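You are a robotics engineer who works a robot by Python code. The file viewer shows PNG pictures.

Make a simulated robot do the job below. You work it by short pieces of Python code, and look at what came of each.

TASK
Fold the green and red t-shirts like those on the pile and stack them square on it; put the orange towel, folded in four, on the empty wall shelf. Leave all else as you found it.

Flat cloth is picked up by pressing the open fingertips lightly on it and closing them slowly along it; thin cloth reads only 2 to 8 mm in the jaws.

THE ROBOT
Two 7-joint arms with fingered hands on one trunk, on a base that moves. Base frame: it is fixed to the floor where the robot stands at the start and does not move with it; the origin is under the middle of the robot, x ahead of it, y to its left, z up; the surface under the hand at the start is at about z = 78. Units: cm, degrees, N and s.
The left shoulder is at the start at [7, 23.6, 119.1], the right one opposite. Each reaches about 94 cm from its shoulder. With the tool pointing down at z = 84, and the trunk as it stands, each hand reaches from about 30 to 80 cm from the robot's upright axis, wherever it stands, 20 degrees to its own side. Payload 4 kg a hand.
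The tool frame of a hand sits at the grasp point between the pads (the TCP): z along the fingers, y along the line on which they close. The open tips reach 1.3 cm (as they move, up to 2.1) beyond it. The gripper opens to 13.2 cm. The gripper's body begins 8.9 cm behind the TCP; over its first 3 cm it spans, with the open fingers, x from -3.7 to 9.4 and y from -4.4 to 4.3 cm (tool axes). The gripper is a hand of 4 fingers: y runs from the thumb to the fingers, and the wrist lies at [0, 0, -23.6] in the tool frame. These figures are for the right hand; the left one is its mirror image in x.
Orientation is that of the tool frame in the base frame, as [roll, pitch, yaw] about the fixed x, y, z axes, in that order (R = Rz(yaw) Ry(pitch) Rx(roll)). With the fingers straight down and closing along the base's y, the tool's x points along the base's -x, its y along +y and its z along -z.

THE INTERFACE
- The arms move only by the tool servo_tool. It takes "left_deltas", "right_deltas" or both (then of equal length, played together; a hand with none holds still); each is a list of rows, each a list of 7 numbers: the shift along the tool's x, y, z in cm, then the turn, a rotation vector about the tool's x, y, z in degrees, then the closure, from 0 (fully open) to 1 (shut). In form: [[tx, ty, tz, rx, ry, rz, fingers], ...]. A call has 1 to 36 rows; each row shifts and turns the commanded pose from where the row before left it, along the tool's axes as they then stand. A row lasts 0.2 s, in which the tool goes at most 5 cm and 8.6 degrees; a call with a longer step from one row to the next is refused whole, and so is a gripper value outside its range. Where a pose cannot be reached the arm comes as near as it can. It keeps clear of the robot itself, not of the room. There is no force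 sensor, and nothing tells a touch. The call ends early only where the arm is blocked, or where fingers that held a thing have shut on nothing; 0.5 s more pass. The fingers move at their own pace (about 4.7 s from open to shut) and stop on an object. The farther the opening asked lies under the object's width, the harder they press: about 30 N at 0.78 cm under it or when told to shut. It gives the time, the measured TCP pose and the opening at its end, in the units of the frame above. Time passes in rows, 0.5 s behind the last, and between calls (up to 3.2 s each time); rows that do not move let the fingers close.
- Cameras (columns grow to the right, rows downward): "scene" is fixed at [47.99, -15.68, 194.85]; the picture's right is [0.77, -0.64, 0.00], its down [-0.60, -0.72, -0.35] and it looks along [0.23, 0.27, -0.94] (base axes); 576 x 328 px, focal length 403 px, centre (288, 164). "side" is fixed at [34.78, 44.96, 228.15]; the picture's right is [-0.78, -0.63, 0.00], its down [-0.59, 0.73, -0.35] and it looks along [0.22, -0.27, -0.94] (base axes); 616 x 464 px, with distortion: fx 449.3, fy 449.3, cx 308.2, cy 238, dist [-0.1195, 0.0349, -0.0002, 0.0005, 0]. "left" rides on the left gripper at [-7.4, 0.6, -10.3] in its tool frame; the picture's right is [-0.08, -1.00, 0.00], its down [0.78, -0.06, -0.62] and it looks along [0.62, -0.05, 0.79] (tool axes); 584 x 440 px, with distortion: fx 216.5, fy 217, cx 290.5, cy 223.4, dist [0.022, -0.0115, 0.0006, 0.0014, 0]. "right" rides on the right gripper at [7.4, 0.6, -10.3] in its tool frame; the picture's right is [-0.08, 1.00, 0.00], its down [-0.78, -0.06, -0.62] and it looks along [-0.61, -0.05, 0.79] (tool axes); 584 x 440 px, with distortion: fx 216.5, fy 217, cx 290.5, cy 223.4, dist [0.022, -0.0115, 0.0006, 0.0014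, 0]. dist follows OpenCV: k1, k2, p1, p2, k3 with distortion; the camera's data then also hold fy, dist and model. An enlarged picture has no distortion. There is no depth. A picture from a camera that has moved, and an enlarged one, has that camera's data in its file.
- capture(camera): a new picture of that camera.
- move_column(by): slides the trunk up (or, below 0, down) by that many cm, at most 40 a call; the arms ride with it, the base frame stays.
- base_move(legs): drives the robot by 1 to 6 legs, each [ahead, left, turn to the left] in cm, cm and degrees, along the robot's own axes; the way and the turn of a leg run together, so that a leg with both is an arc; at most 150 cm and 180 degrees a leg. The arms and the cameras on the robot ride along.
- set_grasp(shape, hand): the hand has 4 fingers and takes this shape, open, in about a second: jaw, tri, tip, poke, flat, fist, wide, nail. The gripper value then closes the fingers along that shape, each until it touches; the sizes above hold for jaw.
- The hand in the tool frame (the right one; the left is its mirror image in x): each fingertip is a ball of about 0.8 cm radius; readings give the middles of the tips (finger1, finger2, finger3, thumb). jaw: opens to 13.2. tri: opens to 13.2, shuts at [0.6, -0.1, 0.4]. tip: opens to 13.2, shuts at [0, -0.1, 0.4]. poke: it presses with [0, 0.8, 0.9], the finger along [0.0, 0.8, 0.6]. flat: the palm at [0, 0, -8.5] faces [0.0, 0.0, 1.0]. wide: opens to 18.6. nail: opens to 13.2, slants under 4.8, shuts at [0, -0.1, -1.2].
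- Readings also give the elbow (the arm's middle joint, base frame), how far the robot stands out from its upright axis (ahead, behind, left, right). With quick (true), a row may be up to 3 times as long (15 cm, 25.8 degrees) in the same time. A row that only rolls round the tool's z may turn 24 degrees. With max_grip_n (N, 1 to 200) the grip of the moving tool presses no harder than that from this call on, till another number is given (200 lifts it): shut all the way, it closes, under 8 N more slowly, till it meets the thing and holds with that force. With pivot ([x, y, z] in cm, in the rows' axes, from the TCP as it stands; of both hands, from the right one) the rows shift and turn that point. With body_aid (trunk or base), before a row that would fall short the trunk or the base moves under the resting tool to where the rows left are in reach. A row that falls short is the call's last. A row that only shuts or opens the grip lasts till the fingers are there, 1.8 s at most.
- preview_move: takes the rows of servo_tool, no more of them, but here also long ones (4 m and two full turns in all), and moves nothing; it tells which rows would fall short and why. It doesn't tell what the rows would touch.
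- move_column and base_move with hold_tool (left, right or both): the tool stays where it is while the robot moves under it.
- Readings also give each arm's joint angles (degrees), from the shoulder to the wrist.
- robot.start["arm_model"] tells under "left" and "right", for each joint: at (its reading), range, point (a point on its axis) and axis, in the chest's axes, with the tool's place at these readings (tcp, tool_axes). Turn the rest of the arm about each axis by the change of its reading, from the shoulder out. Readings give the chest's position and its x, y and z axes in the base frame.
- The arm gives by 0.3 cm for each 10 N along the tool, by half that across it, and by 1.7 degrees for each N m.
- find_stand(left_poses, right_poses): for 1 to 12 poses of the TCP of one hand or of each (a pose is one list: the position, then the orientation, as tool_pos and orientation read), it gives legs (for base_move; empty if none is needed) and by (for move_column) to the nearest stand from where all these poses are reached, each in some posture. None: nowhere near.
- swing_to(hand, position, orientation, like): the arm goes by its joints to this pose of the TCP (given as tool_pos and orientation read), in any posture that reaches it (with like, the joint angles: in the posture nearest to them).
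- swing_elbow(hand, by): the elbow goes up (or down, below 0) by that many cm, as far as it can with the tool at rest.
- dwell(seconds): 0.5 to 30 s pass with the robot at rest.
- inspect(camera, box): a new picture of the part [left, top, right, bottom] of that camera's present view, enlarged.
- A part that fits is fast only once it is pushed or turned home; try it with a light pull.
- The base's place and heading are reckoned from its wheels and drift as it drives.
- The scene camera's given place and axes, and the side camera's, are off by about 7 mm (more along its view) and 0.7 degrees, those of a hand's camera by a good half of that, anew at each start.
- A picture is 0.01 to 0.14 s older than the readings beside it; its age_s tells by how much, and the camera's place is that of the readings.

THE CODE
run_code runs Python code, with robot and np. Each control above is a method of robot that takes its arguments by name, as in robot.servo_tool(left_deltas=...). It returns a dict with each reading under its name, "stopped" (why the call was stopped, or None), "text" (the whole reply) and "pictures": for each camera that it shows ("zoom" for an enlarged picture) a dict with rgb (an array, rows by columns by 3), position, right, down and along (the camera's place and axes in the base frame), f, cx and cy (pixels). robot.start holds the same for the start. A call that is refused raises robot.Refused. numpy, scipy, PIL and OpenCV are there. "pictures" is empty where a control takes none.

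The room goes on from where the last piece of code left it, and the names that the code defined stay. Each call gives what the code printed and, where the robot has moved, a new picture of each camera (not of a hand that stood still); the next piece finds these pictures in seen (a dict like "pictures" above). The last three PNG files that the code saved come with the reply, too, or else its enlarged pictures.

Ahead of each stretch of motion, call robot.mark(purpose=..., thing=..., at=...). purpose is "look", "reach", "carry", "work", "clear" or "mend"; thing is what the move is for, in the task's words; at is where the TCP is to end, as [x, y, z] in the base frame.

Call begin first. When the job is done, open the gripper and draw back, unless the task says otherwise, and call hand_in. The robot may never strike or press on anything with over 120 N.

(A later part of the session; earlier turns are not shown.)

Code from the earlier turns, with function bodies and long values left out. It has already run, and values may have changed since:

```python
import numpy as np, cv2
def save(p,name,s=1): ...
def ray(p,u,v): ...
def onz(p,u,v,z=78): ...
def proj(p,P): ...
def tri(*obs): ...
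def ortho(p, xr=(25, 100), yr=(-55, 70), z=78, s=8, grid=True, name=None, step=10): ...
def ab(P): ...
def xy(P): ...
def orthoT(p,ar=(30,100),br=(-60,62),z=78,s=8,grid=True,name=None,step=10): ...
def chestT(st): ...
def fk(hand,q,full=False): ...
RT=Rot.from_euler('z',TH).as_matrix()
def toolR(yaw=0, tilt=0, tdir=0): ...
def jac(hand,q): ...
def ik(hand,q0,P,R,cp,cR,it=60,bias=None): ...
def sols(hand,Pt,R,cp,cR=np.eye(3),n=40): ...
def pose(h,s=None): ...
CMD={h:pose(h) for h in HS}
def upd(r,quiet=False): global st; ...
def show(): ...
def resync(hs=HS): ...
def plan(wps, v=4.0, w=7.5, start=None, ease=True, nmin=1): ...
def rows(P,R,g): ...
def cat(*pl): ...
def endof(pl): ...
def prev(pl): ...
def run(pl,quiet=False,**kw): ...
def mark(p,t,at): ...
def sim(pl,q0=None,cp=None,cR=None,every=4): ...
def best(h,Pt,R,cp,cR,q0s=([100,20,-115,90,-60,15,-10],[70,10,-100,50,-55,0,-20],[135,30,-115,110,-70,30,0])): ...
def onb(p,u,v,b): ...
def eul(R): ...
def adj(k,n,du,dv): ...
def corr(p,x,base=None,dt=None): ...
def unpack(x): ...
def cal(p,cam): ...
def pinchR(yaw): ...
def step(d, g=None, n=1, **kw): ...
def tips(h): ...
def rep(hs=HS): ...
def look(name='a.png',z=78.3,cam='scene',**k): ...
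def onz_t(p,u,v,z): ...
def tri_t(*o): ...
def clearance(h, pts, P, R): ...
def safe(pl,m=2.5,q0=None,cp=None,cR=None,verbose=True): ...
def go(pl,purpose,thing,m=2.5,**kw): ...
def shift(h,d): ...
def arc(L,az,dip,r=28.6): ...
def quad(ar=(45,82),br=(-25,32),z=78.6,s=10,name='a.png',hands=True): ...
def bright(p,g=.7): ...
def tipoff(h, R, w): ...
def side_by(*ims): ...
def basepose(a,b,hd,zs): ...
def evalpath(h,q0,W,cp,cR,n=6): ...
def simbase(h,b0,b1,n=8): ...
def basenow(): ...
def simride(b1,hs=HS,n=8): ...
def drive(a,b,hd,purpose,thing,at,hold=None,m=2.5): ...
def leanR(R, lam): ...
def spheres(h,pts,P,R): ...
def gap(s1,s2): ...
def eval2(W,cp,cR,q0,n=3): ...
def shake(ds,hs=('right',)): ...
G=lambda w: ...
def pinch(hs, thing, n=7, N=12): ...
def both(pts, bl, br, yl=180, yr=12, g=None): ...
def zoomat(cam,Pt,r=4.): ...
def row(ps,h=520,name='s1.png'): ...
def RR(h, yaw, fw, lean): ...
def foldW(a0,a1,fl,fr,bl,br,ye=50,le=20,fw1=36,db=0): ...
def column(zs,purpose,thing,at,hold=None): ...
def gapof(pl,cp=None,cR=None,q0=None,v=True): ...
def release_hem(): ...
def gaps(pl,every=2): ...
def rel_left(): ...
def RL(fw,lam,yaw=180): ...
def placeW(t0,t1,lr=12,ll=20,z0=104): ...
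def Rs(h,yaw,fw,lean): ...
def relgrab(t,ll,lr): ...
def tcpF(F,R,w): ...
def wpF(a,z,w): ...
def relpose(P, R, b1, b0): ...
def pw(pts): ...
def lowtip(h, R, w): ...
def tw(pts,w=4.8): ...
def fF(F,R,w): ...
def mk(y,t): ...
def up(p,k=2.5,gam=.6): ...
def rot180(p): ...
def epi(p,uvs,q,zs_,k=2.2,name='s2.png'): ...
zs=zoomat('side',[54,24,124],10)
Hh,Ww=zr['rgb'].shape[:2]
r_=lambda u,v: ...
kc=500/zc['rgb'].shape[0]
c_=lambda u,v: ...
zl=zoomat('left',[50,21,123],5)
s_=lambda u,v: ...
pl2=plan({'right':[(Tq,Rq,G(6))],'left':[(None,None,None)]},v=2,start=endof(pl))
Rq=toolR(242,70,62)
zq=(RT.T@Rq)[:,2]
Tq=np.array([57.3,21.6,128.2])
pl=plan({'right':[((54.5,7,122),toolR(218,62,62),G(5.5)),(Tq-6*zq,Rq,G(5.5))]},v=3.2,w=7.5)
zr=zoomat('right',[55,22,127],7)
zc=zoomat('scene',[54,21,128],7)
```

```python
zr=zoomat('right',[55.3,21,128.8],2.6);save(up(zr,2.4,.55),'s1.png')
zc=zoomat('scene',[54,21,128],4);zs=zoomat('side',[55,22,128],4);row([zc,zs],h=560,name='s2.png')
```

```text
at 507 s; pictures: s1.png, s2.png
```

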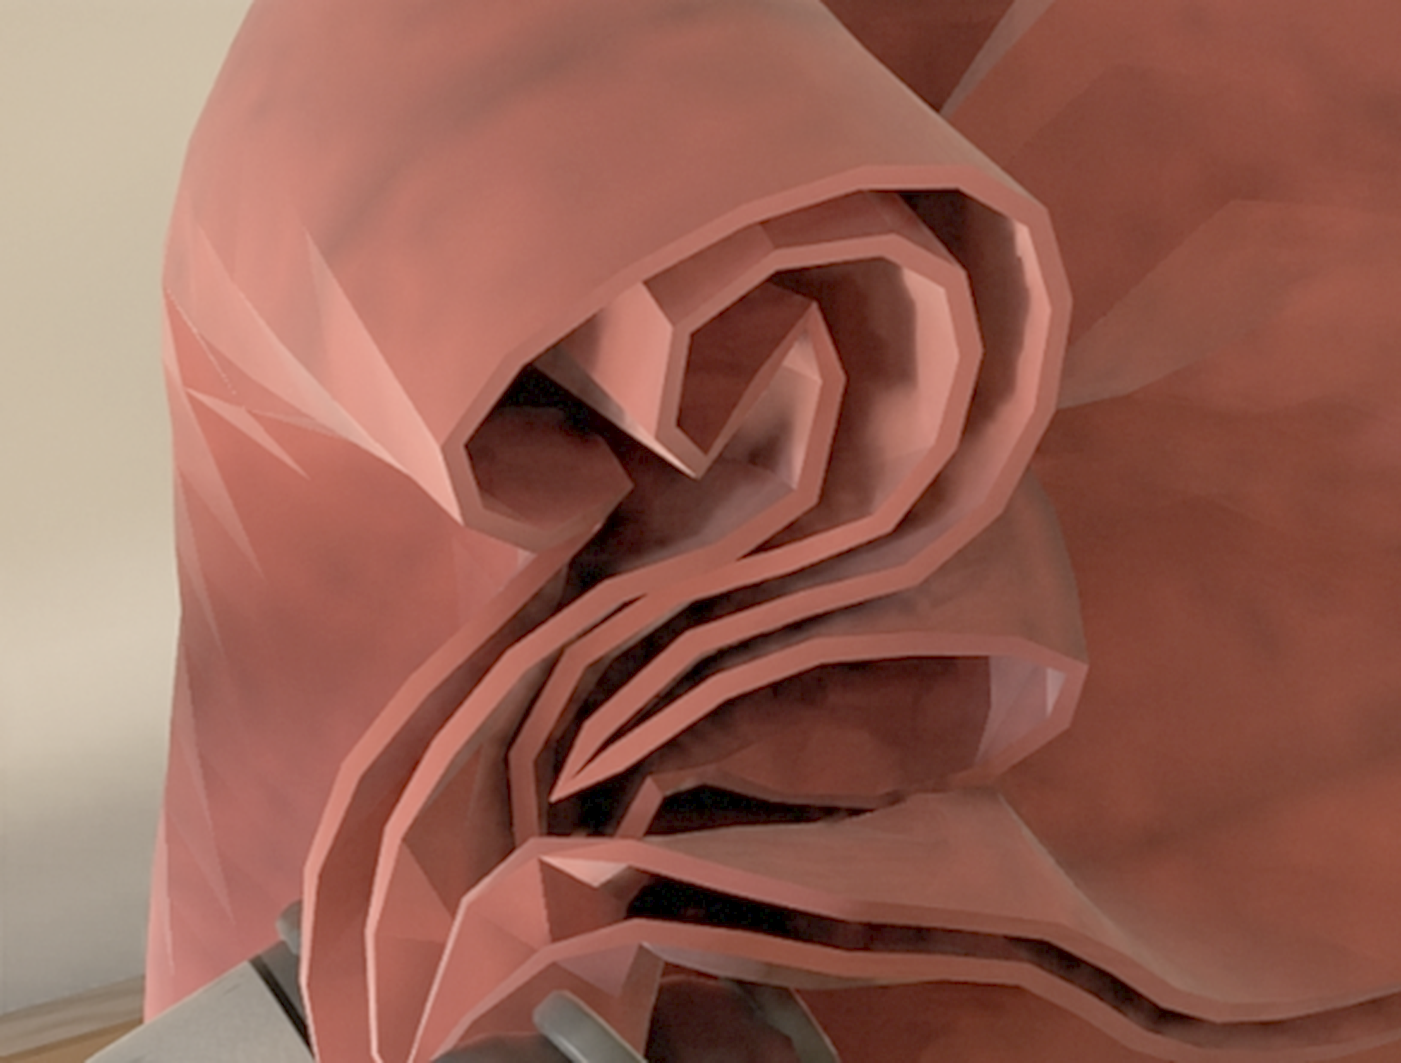

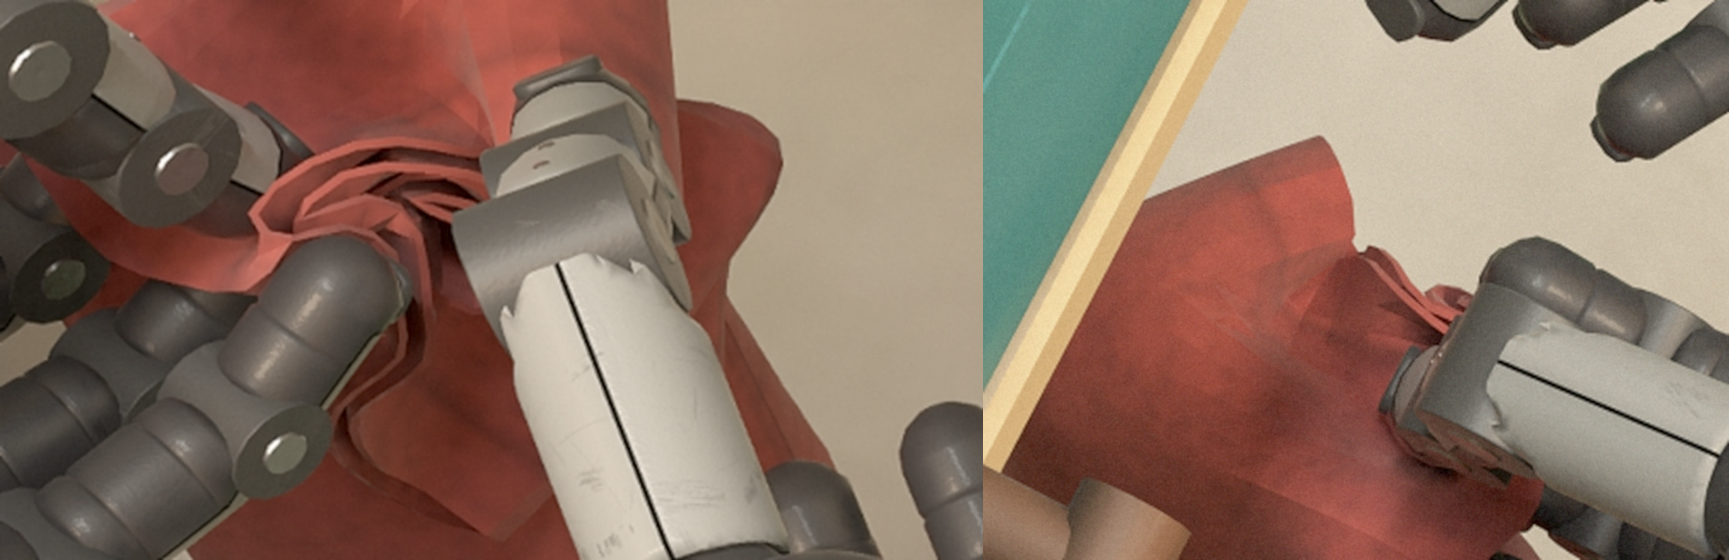

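```python
Tq=np.array([57.2,21.7,128.3])
pl=plan({'right':[(Tq,Rq,G(4.6))]},v=2)
go(pl,'reach','red t-shirt',m=4,quiet=True)
pinch({'right':[0,0,0]},'red t-shirt',n=8,N=12)
zr=zoomat('right',[55,22,127],8);zc=zoomat('scene',[54,21,128],7)
row([zr,zc],h=600)
```

```text
right least room 14.1 rightwall row 1 ikerr 0.0 elbow b -35..-31 end q [103.  35. -82. 107. -35.  -8. -71.] el [ 36. -31. 133.]
5 rows: every row is in reach
right [ 57.33  21.78 128.22] cmd [ 57.2  21.7 128.3] ori [-110.2, 0.0, -16.2] w 0.48 tipz [0.31 0.52 0.3  0.15] chest 126.19
at 512 s; pictures: scene, right, side, s1.png
```

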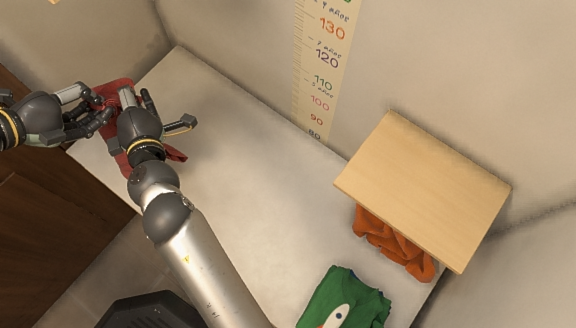

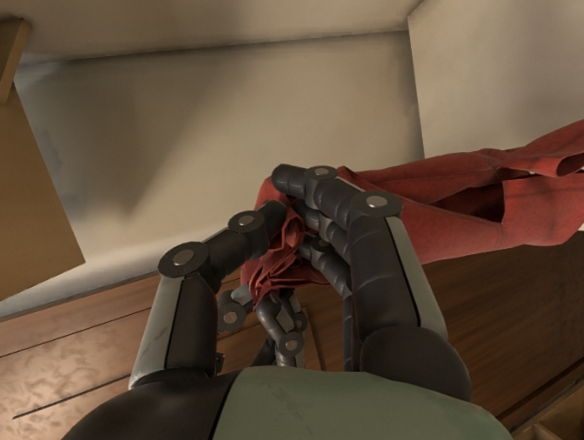

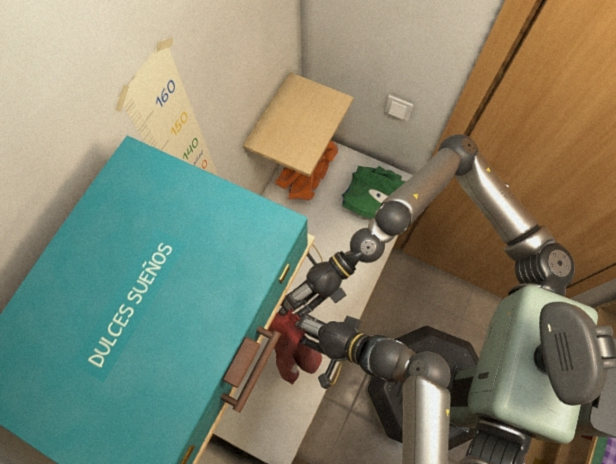

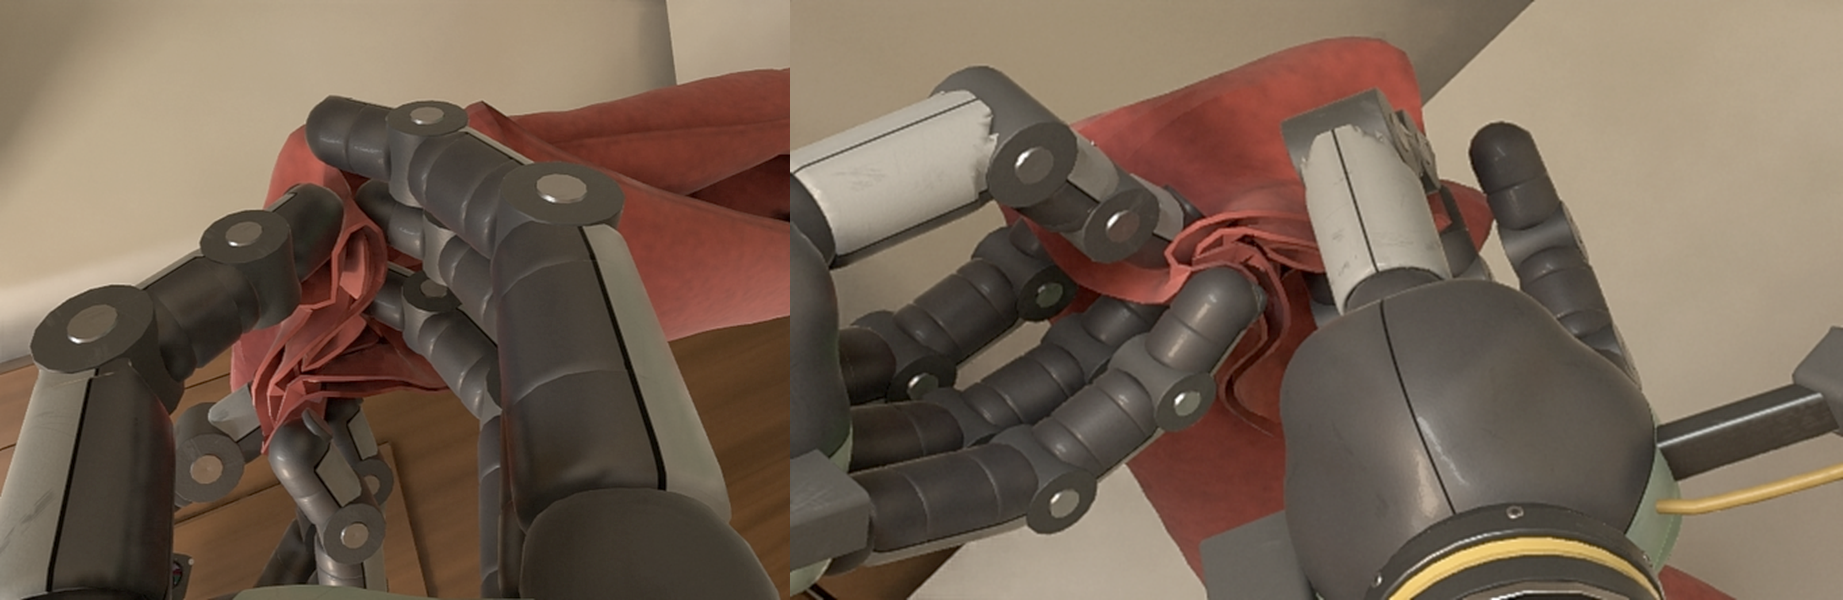

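```python
PL0,RL0=CMD['left'];zl_=(RT.T@RL0)[:,2]
pl1=plan({'left':[(PL0+[0,0,0],RL0,G(2.6))],'right':[(None,None,None)]},nmin=5,ease=False)
for (tl,td,yw) in ((70,-15,250),(62,-15,250),(70,-25,240)):
    Rl=toolR(yw,tl,td)
    pl2=plan({'left':[(PL0-4*zl_+[0,1,0],RL0,G(3)),((50,20,121),Rl,G(4))],'right':[(Tq+[1.5,-1,0],Rq,1.),((64,15,130),Rq,1.)]},v=2.6,start=endof(pl1))
    pl=cat(pl1,pl2);print(tl,td,yw);gapof(pl2);safe(pl);prev(pl)
```

```text
70 -15 250
gap between arms 3.4 row 1
left least room -0.7 leftwall row 15 ikerr 0.0 elbow b 50..57 end q [106.  48. -83. 144. -73. -46.  66.] el [ 24.  56. 134.]
right least room 15.6 rightwall row 19 ikerr 0.0 elbow b -34..-31 end q [103.  40. -82.  97. -34.   5. -79.] el [ 35. -34. 133.]
19 rows: every row is in reach
62 -15 250
gap between arms 3.4 row 1
left least room 0.5 leftwall row 16 ikerr 0.0 elbow b 50..56 end q [ 132.   45. -107.  141.  -60.  -32.   70.] el [ 20.  55. 143.]
right least room 15.6 rightwall row 19 ikerr 0.0 elbow b -34..-31 end q [103.  40. -82.  97. -34.   5. -79.] el [ 35. -34. 133.]
19 rows: every row is in reach
70 -25 240
gap between arms 3.5 row 1
left least room -4.1 leftwall row 18 ikerr 0.0 elbow b 50..61 end q [ 122.   61. -108.  143.  -37.  -36.   37.] el [ 16.  61. 136.]
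right least room 15.6 rightwall row 18 ikerr 0.0 elbow b -34..-31 end q [103.  40. -82.  97. -34.   5. -79.] el [ 35. -34. 133.]
18 rows: every row is in reach
at 512 s; pictures: scene, side
```

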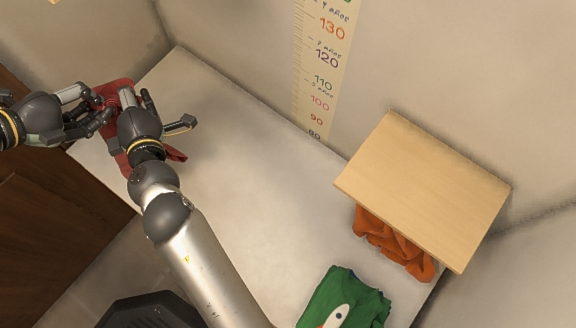

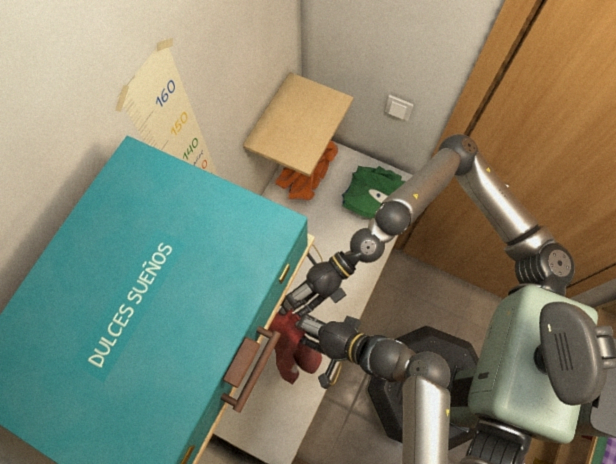

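```python
for (tl,td,yw,Pl,Pr) in ((62,-10,245,(54,9,122),(66,3,131)),(65,-10,245,(53,7,122),(65,1,131)),(65,-20,235,(54,6,122),(64,-2,131))):
    Rl=toolR(yw,tl,td);Rq2=toolR(235,68,55)
    pl2=plan({'left':[(PL0-4*zl_+[0,0,0],RL0,G(3)),(Pl,Rl,G(4))],'right':[(Tq+[2,-2.5,0],Rq,1.),(Pr,Rq2,1.)]},v=2.8,start=endof(pl1))
    pl=cat(pl1,pl2);print(tl,td,yw);gapof(pl2);safe(pl);prev(pl)
```

```text
62 -10 245
gap between arms 3.9 row 1
left least room 5.2 leftwall row 9 ikerr 0.0 elbow b 40..51 end q [ 133.   16. -106.  124.  -68.  -30.   80.] el [ 27.  40. 149.]
right least room 9.5 rightwall row 17 ikerr 0.0 elbow b -40..-31 end q [105.  52. -82.  99. -40.   9. -80.] el [ 30. -40. 133.]
17 rows: every row is in reach
65 -10 245
gap between arms 4.0 row 1
left least room 5.0 leftwall row 9 ikerr 0.0 elbow b 36..52 end q [ 134.   11. -106.  125.  -71.  -33.   87.] el [ 27.  36. 150.]
right least room 8.0 rightwall row 17 ikerr 0.0 elbow b -41..-31 end q [106.  55. -81. 101. -40.  10. -80.] el [ 29. -41. 133.]
17 rows: every row is in reach
65 -20 235
gap between arms 3.8 row 1
left least room 4.1 leftwall row 10 ikerr 0.0 elbow b 42..52 end q [ 128.   21. -105.  125.  -58.  -36.   65.] el [ 28.  42. 146.]
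right least room 6.2 rightwall row 17 ikerr 0.0 elbow b -43..-31 end q [106.  60. -81. 103. -41.  13. -81.] el [ 27. -43. 132.]
17 rows: every row is in reach
at 512 s; pictures: scene, side
```

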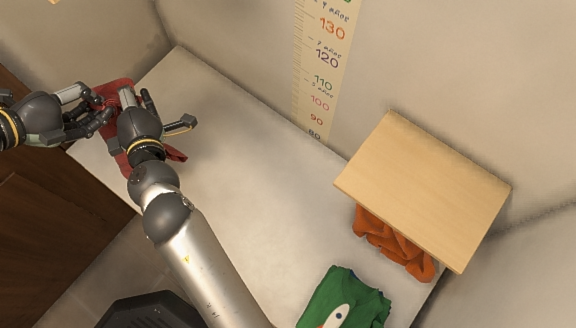

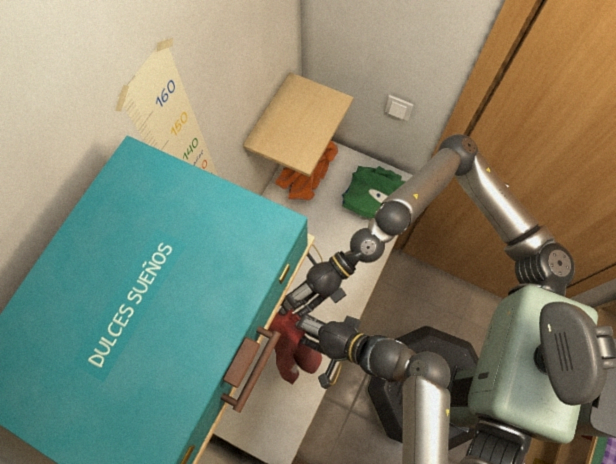

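```python
tl,td,yw,Pl,Pr=(62,-12,243,(53,10,122),(65.5,3,131))
Rl=toolR(yw,tl,td);Rq2=toolR(235,68,55)
pl2=plan({'left':[(PL0-4*zl_+[0,0,0],RL0,G(3)),(Pl,Rl,G(4))],'right':[(Tq+[2,-2.5,0],Rq,1.),(Pr,Rq2,1.)]},v=2.6,start=endof(pl1))
go(cat(pl1,pl2),'reach','red t-shirt',m=4)
zl=zoomat('left',[63,6,121],10);zc=zoomat('scene',[63,5,122],10);zr=zoomat('right',[63,6,122],12)
row([zl,zc],h=600);row([zr,zoomat('side',[63,5,120],12)],h=600,name='s2.png')
```

```text
left least room 4.9 leftwall row 10 ikerr 0.0 elbow b 42..52 end q [ 133.   20. -106.  128.  -67.  -31.   78.] el [ 26.  42. 149.]
right least room 9.2 rightwall row 17 ikerr 0.0 elbow b -40..-31 end q [106.  53. -81. 100. -40.   9. -80.] el [ 30. -40. 133.]
17 rows: every row is in reach
left P [ 53.14   9.88 122.06] cmd [ 53.  10. 122.] z [ 0.86 -0.18 -0.47] y [-0.32 -0.92 -0.23] w 3.91 q [ 134.   19. -106.  128.  -67.  -30.   78.] el [ 26.  41. 149.]
right P [ 65.57   2.91 130.91] cmd [ 65.5   3.  131. ] z [ 0.53  0.76 -0.37] y [-0.21 -0.31 -0.93] w 0.37 q [105.  53. -81. 100. -40.   9. -80.] el [ 30. -40. 133.]
t 517.9 chest [-4.29, 5.91, 126.16] base [-4.65, 5.78, 16.4] out [72.0, 29.0, 39.0, 57.0]
at 520 s; pictures: scene, right, left, side, s1.png, s2.png
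```

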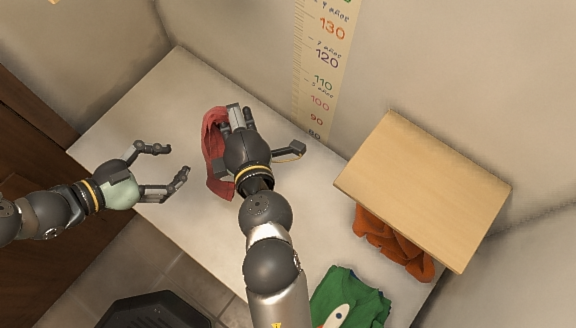

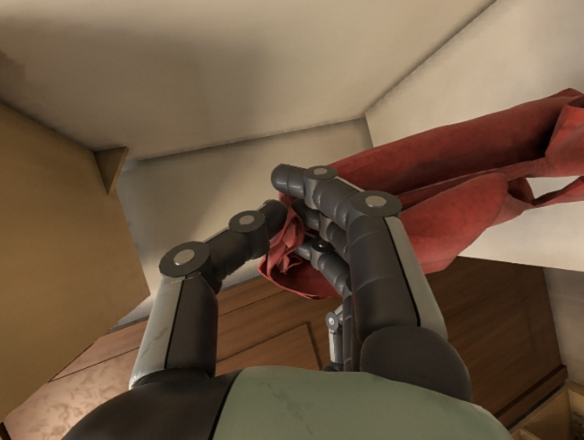

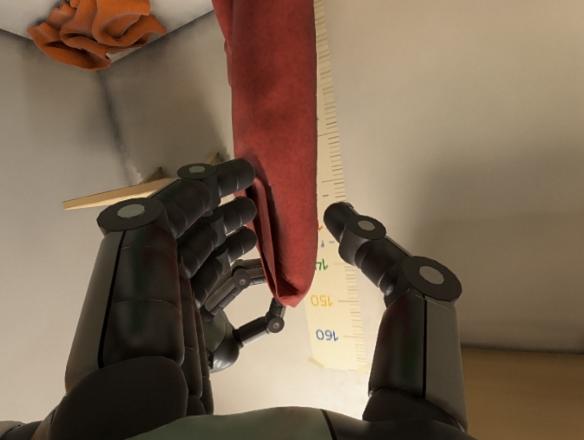

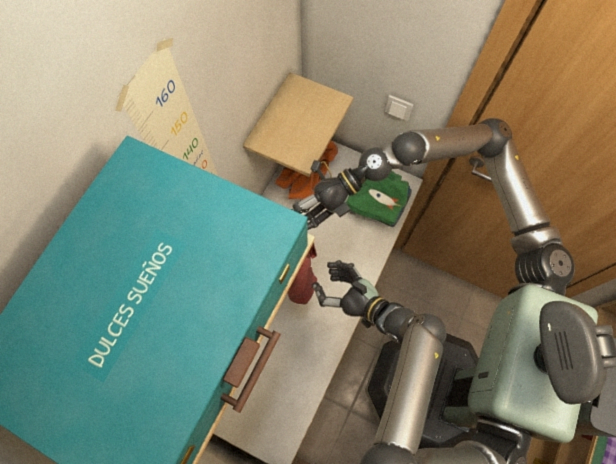

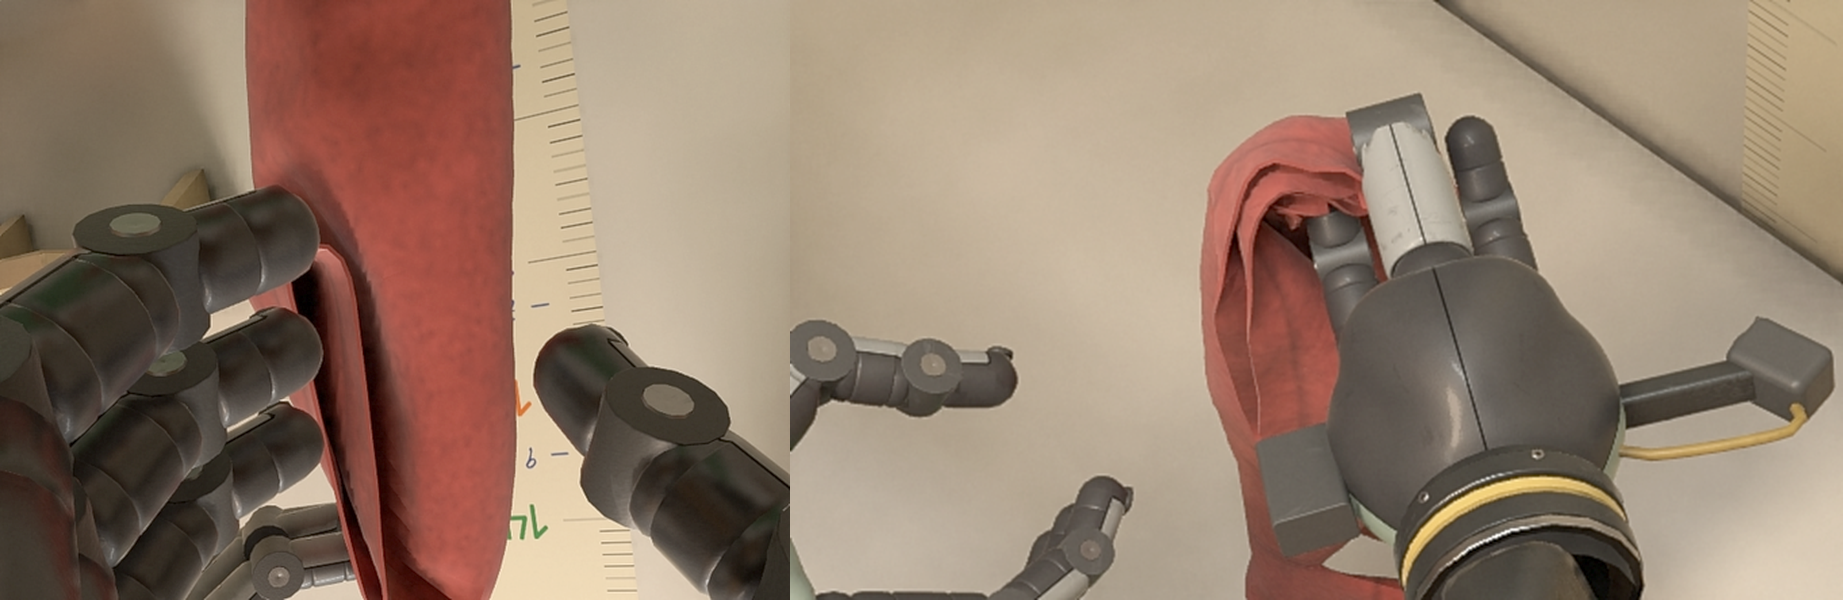

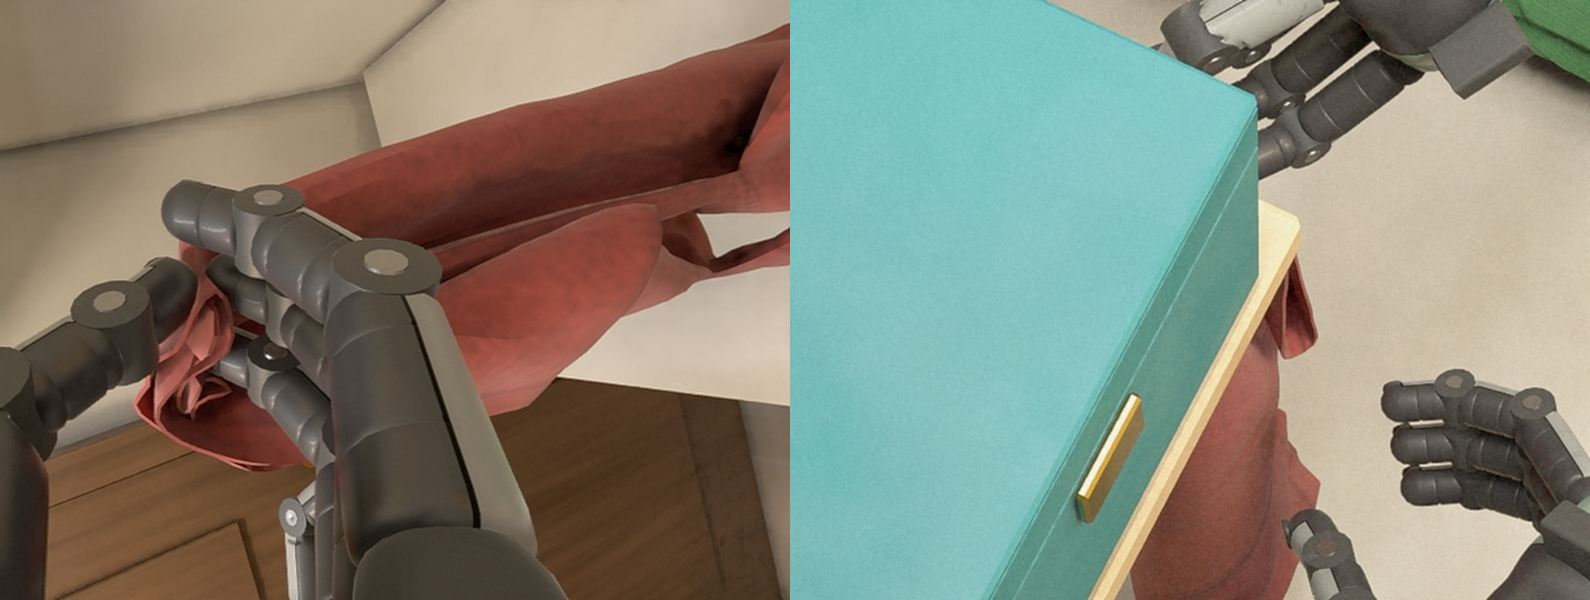

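```python
zs=zoomat('side',[62,3,118],5);k=600/zl['rgb'].shape[0]
zl=zoomat('left',[62,4,119],6);zc=zoomat('scene',[62,4,119],6)
save(up(zl,2),'s1.png');save(up(zs,2),'s2.png');save(up(zc,2),'s3.png')
```

```text
at 520 s; pictures: s1.png, s2.png, s3.png
```

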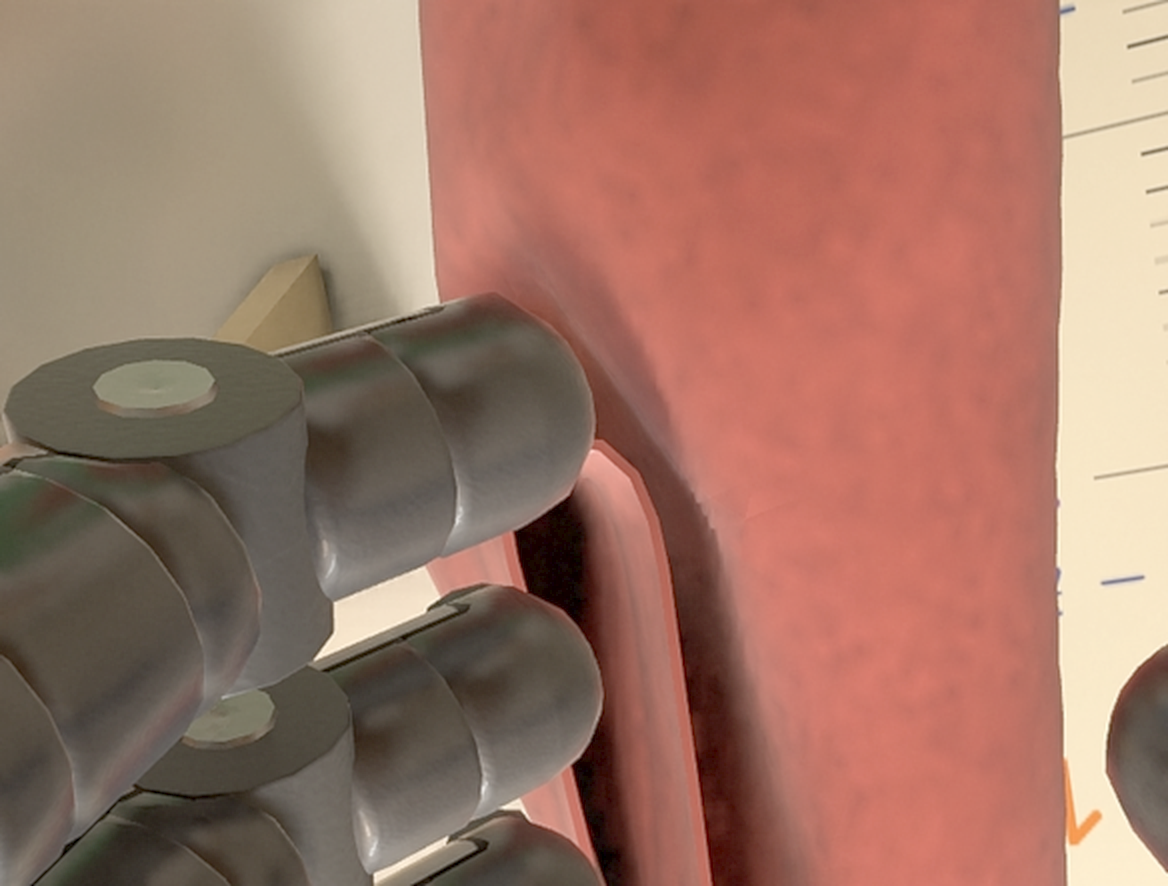

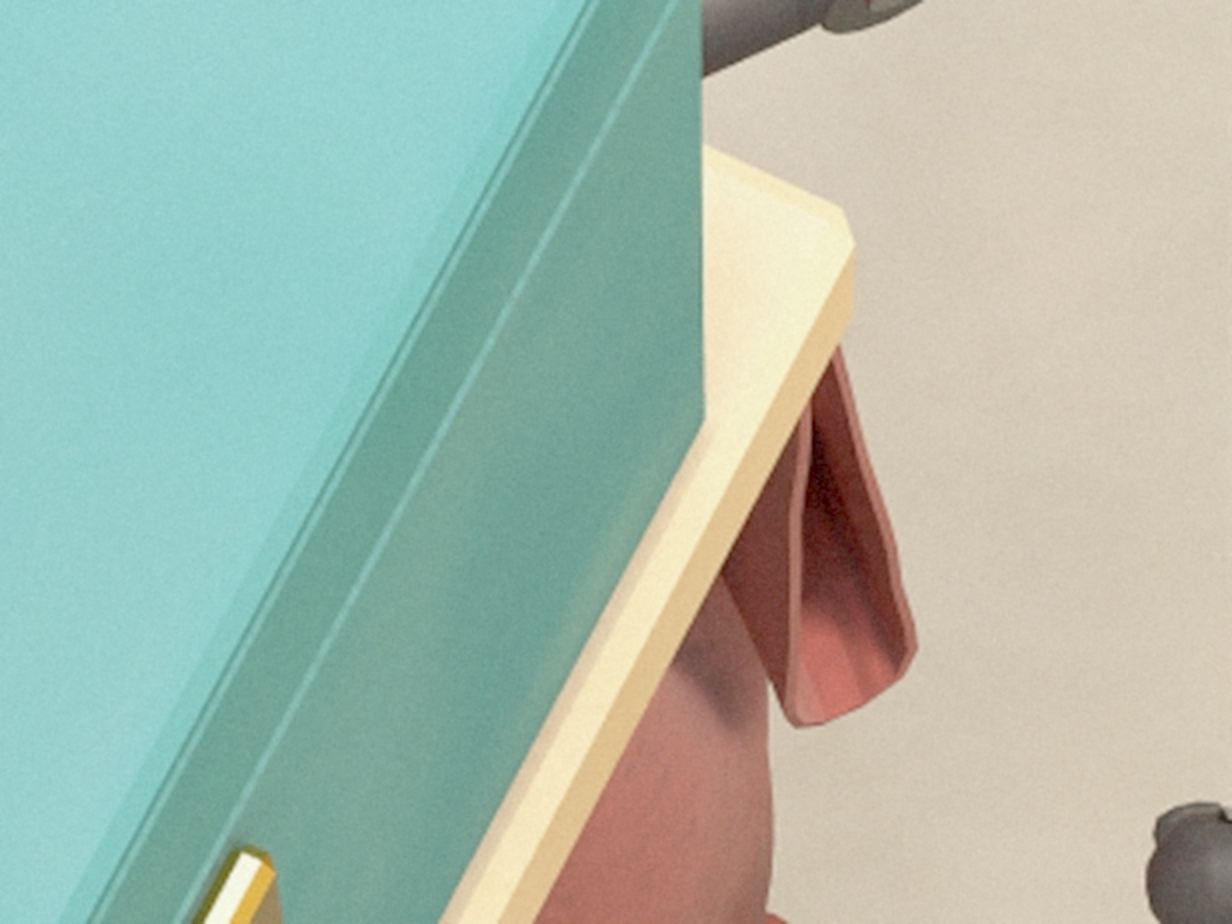

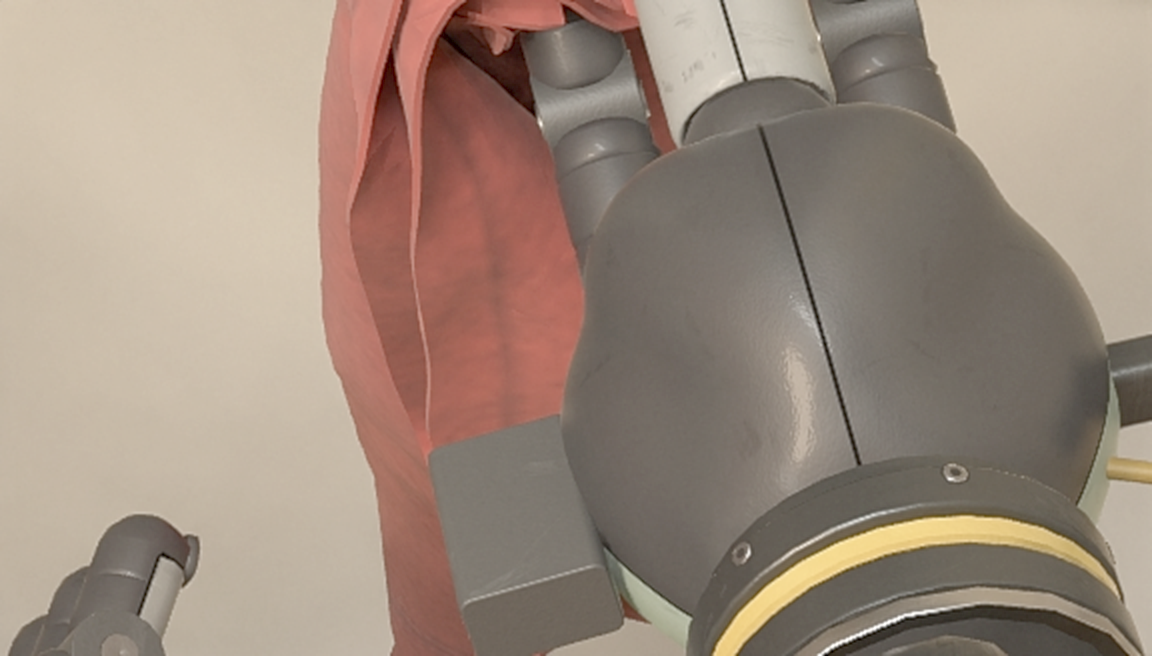

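```python
print('U left bottom',tri_t((zl,637/2,472/2),(zs,800/2,724/2)))
print('U bottom',tri_t((zl,600/2,442/2),(zs,850/2,712/2)))
print('left layer up',tri_t((zl,700/2,800/2),(zs,800/2,470/2)))
for u,v,n in ((915,650,'U right'),(770,760,'body edge')):
    print(n,[(z,onz_t(zs,u/2,v/2,z).round(1)[:2].tolist()) for z in (112,114,116,118)])
print(ab(np.array(zl['position'])))
def ray(p,u,v):
    d=np.array(p['along'])+np.array(p['right'])*(u-p['cx'])/p['f']+np.array(p['down'])*(v-p['cy'])/p['f'];return ab(np.array(p['position'])),ab(d)
def ona(p,u,v,a): o,d=ray(p,u,v);return o+d*(a-o[0])/d[0]
def onb(p,u,v,b): o,d=ray(p,u,v);return o+d*(b-o[1])/d[1]
for u,v in ((715,530),(1055,500),(440,300)): print([ona(zl,u/2,v/2,a).round(1).tolist() for a in (61,63,65)])
```

```text
U left bottom (array([ 58.76,   5.71, 119.66]), [0.36, 0.36])
U bottom (array([ 58.43,   5.35, 119.3 ]), [0.49, 0.49])
left layer up (array([ 59.68,   4.8 , 123.79]), [0.85, 0.85])
U right [(112, [58.9, 1.7]), (114, [58.6, 2.3]), (116, [58.4, 2.9]), (118, [58.1, 3.5])]
body edge [(112, [59.8, 3.7]), (114, [59.5, 4.3]), (116, [59.3, 4.8]), (118, [59.0, 5.4])]
[ 41.54  13.86 120.5 ]
[[61.0, 6.0, 120.4], [63.0, 5.2, 120.3], [65.0, 4.4, 120.3]]
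[[61.0, 10.3, 120.7], [63.0, 10.0, 120.7], [65.0, 9.6, 120.7]]
[[61.0, 2.8, 116.9], [63.0, 1.7, 116.5], [65.0, 0.5, 116.1]]
at 520 s; pictures: none, as the robot has not moved
```

```python
Rl=toolR(243,70,-27);zl_=(RT.T@Rl)[:,2];print((RT.T@Rl).round(2))
Tn=np.array([59.5,5.2,121.0])
pl=plan({'left':[(Tn-3.2*zl_,Rl,G(2.8))],'right':[(None,None,None)]},v=2)
plx=plan({'left':[(Tn,Rl,G(2.8))],'right':[(None,None,None)]},v=2,start=endof(pl))
gapof(cat(pl,plx));safe(cat(pl,plx))
go({'left':pl['left']},'reach','red t-shirt',m=4)
zl=zoomat('left',[59,5.5,120.5],6);zs=zoomat('side',[59,5,120.5],6);zc=zoomat('scene',[59,5,120.5],6)
row([zl,zs],h=600);save(up(zc,2),'s2.png')
```

```text
[[ 0.3  -0.45  0.84]
 [-0.16 -0.89 -0.43]
 [ 0.94 -0.   -0.34]]
gap between arms 6.4 row 7
left least room 8.5 leftwall row 4 ikerr 0.0 elbow b 43..48 end q [ 118.   28. -107.  119.  -34.  -39.   49.] el [ 29.  47. 140.]
right least room 9.2 rightwall row 1 ikerr 0.0 elbow b -40..-40 end q [105.  52. -81. 100. -40.   8. -80.] el [ 30. -40. 133.]
left least room 8.5 leftwall row 4 ikerr 0.0 elbow b 43..48 end q [ 121.   31. -106.  124.  -38.  -39.   54.] el [ 28.  48. 141.]
4 rows: every row is in reach
left P [ 56.96   6.6  122.12] cmd [ 56.82   6.57 122.09] z [ 0.84 -0.42 -0.34] y [-0.45 -0.89 -0.  ] w 2.78 q [ 122.   30. -107.  124.  -39.  -39.   55.] el [ 27.  48. 142.]
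right P [ 65.57   2.96 130.96] cmd [ 65.5   3.  131. ] z [ 0.53  0.76 -0.37] y [-0.21 -0.31 -0.93] w 0.37 q [105.  53. -81. 101. -40.   9. -80.] el [ 30. -40. 133.]
t 522.3 chest [-4.28, 5.95, 126.15] base [-4.65, 5.78, 16.4] out [72.0, 29.0, 46.0, 57.0]
at 522 s; pictures: scene, left, side, s1.png, s2.png
```

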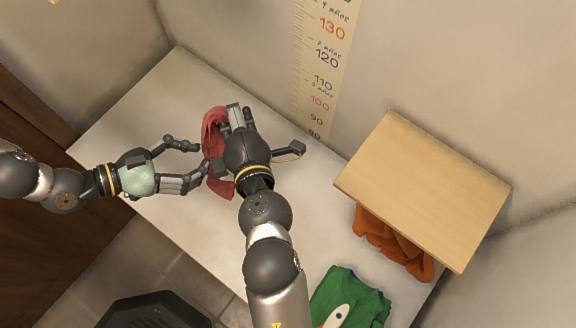

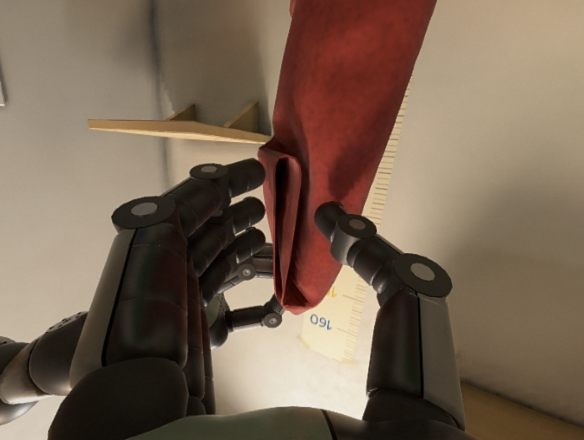

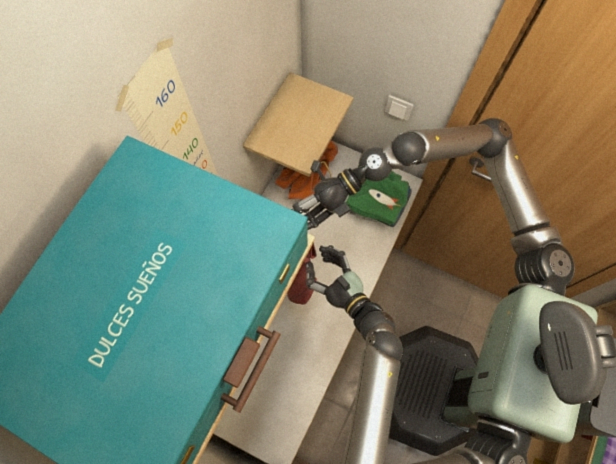

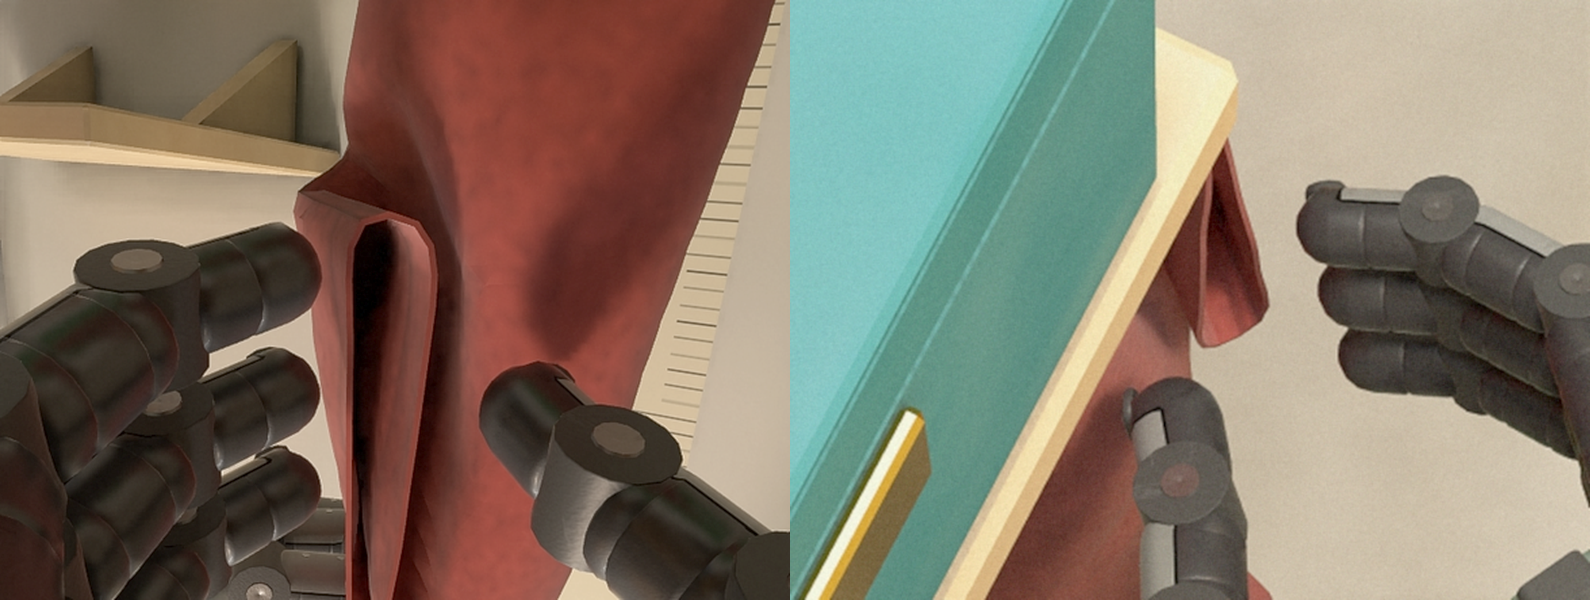

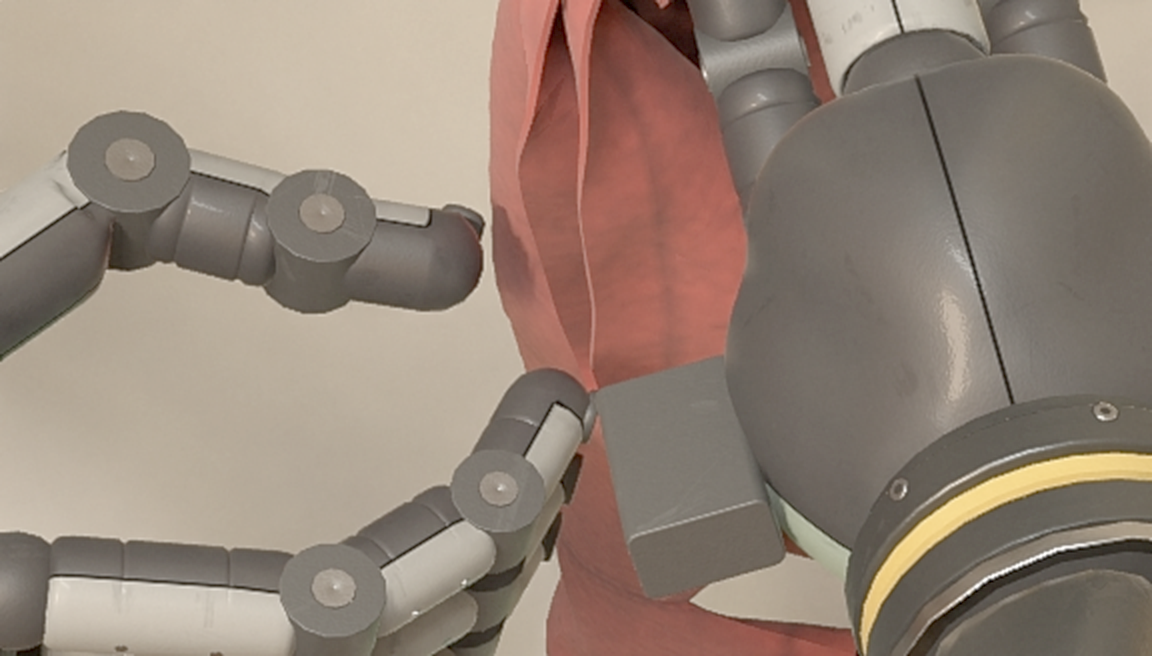

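```python
kl=600/zl['rgb'].shape[0];ks=600/zs['rgb'].shape[0]
Nn,e=tri_t((zl,388/kl,210/kl),(zs,(1235-790)/ks,338/ks));print(Nn,e)
P,R=pose('left');M=RT.T@R;print('N in tool',(M.T@(Nn-P)).round(2))
Tn=CMD['left'][0]+M@np.array([0,.75,3.0])
pl=plan({'left':[(Tn,Rl,G(2.4))]},v=1.2)
go(pl,'reach','red t-shirt',m=4,quiet=True)
p1=zoomat('left',[59,5.5,120.5],6);p2=zoomat('side',[59,5,120.5],6)
row([p1,p2],h=600)
```

```text
[ 59.65  -8.33 118.25] [1.76, 1.76]
N in tool [-0.45 12.12  9.9 ]
left least room 9.0 leftwall row 1 ikerr 0.0 elbow b 46..48 end q [ 119.   27. -108.  119.  -35.  -40.   51.] el [ 29.  46. 141.]
4 rows: every row is in reach
at 524 s; pictures: scene, left, side, s1.png
```

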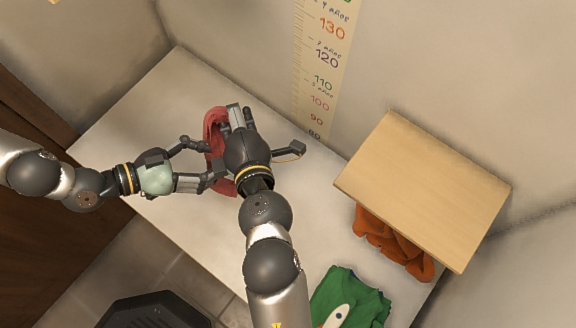

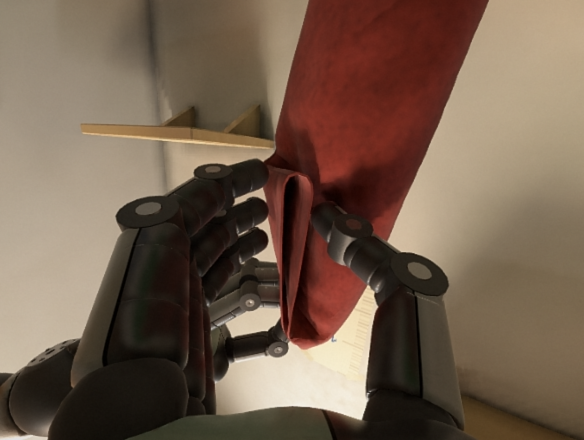

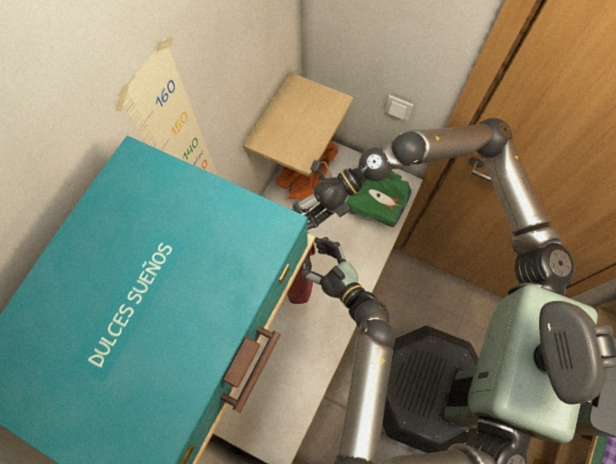

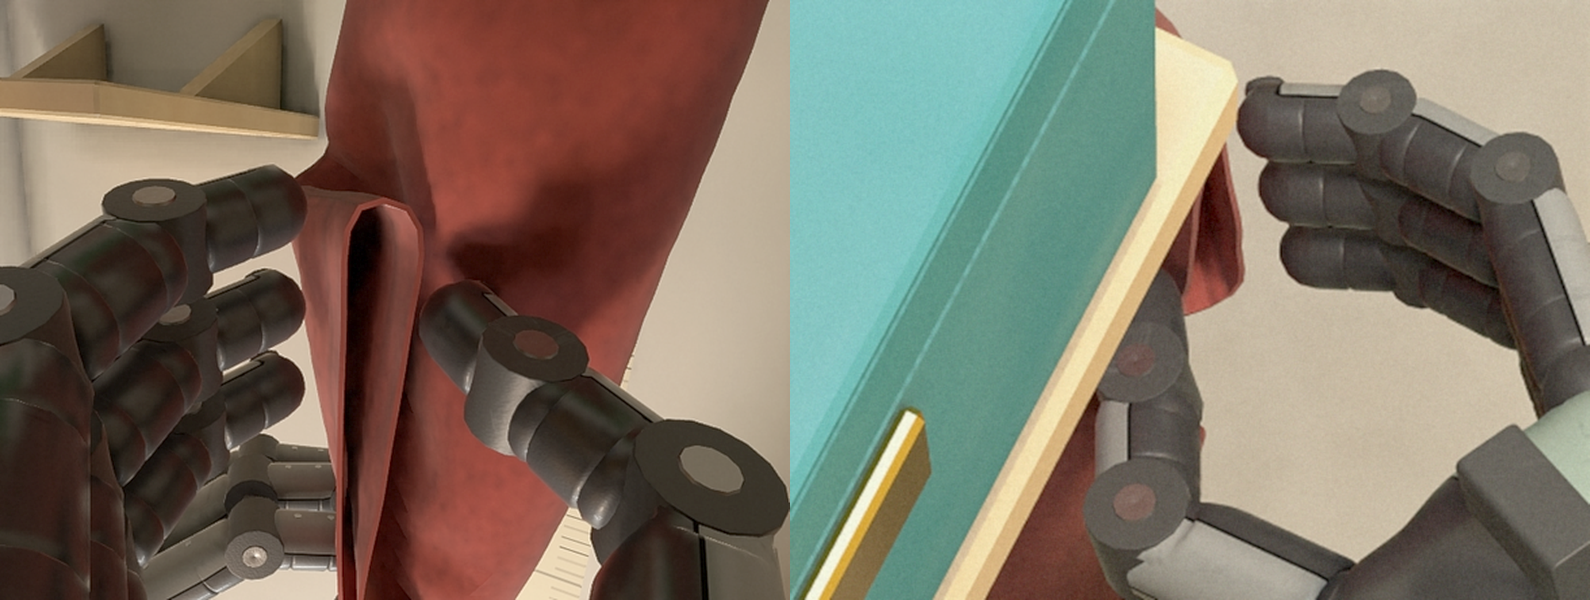

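```python
pinch({'left':M@np.array([0,0,.6])},'red t-shirt',n=6,N=14)
p1=zoomat('left',[59,5.5,120.5],6);p2=zoomat('side',[59,5,120.5],6)
row([p1,p2],h=600)
```

```text
left [ 59.58   4.39 120.96] cmd [ 59.5    4.37 120.85] ori [-179.3, -69.8, -15.7] w 0.0 tipz [0.19 0.81 0.19 0.36] chest 126.15
at 527 s; pictures: scene, left, side, s1.png
```

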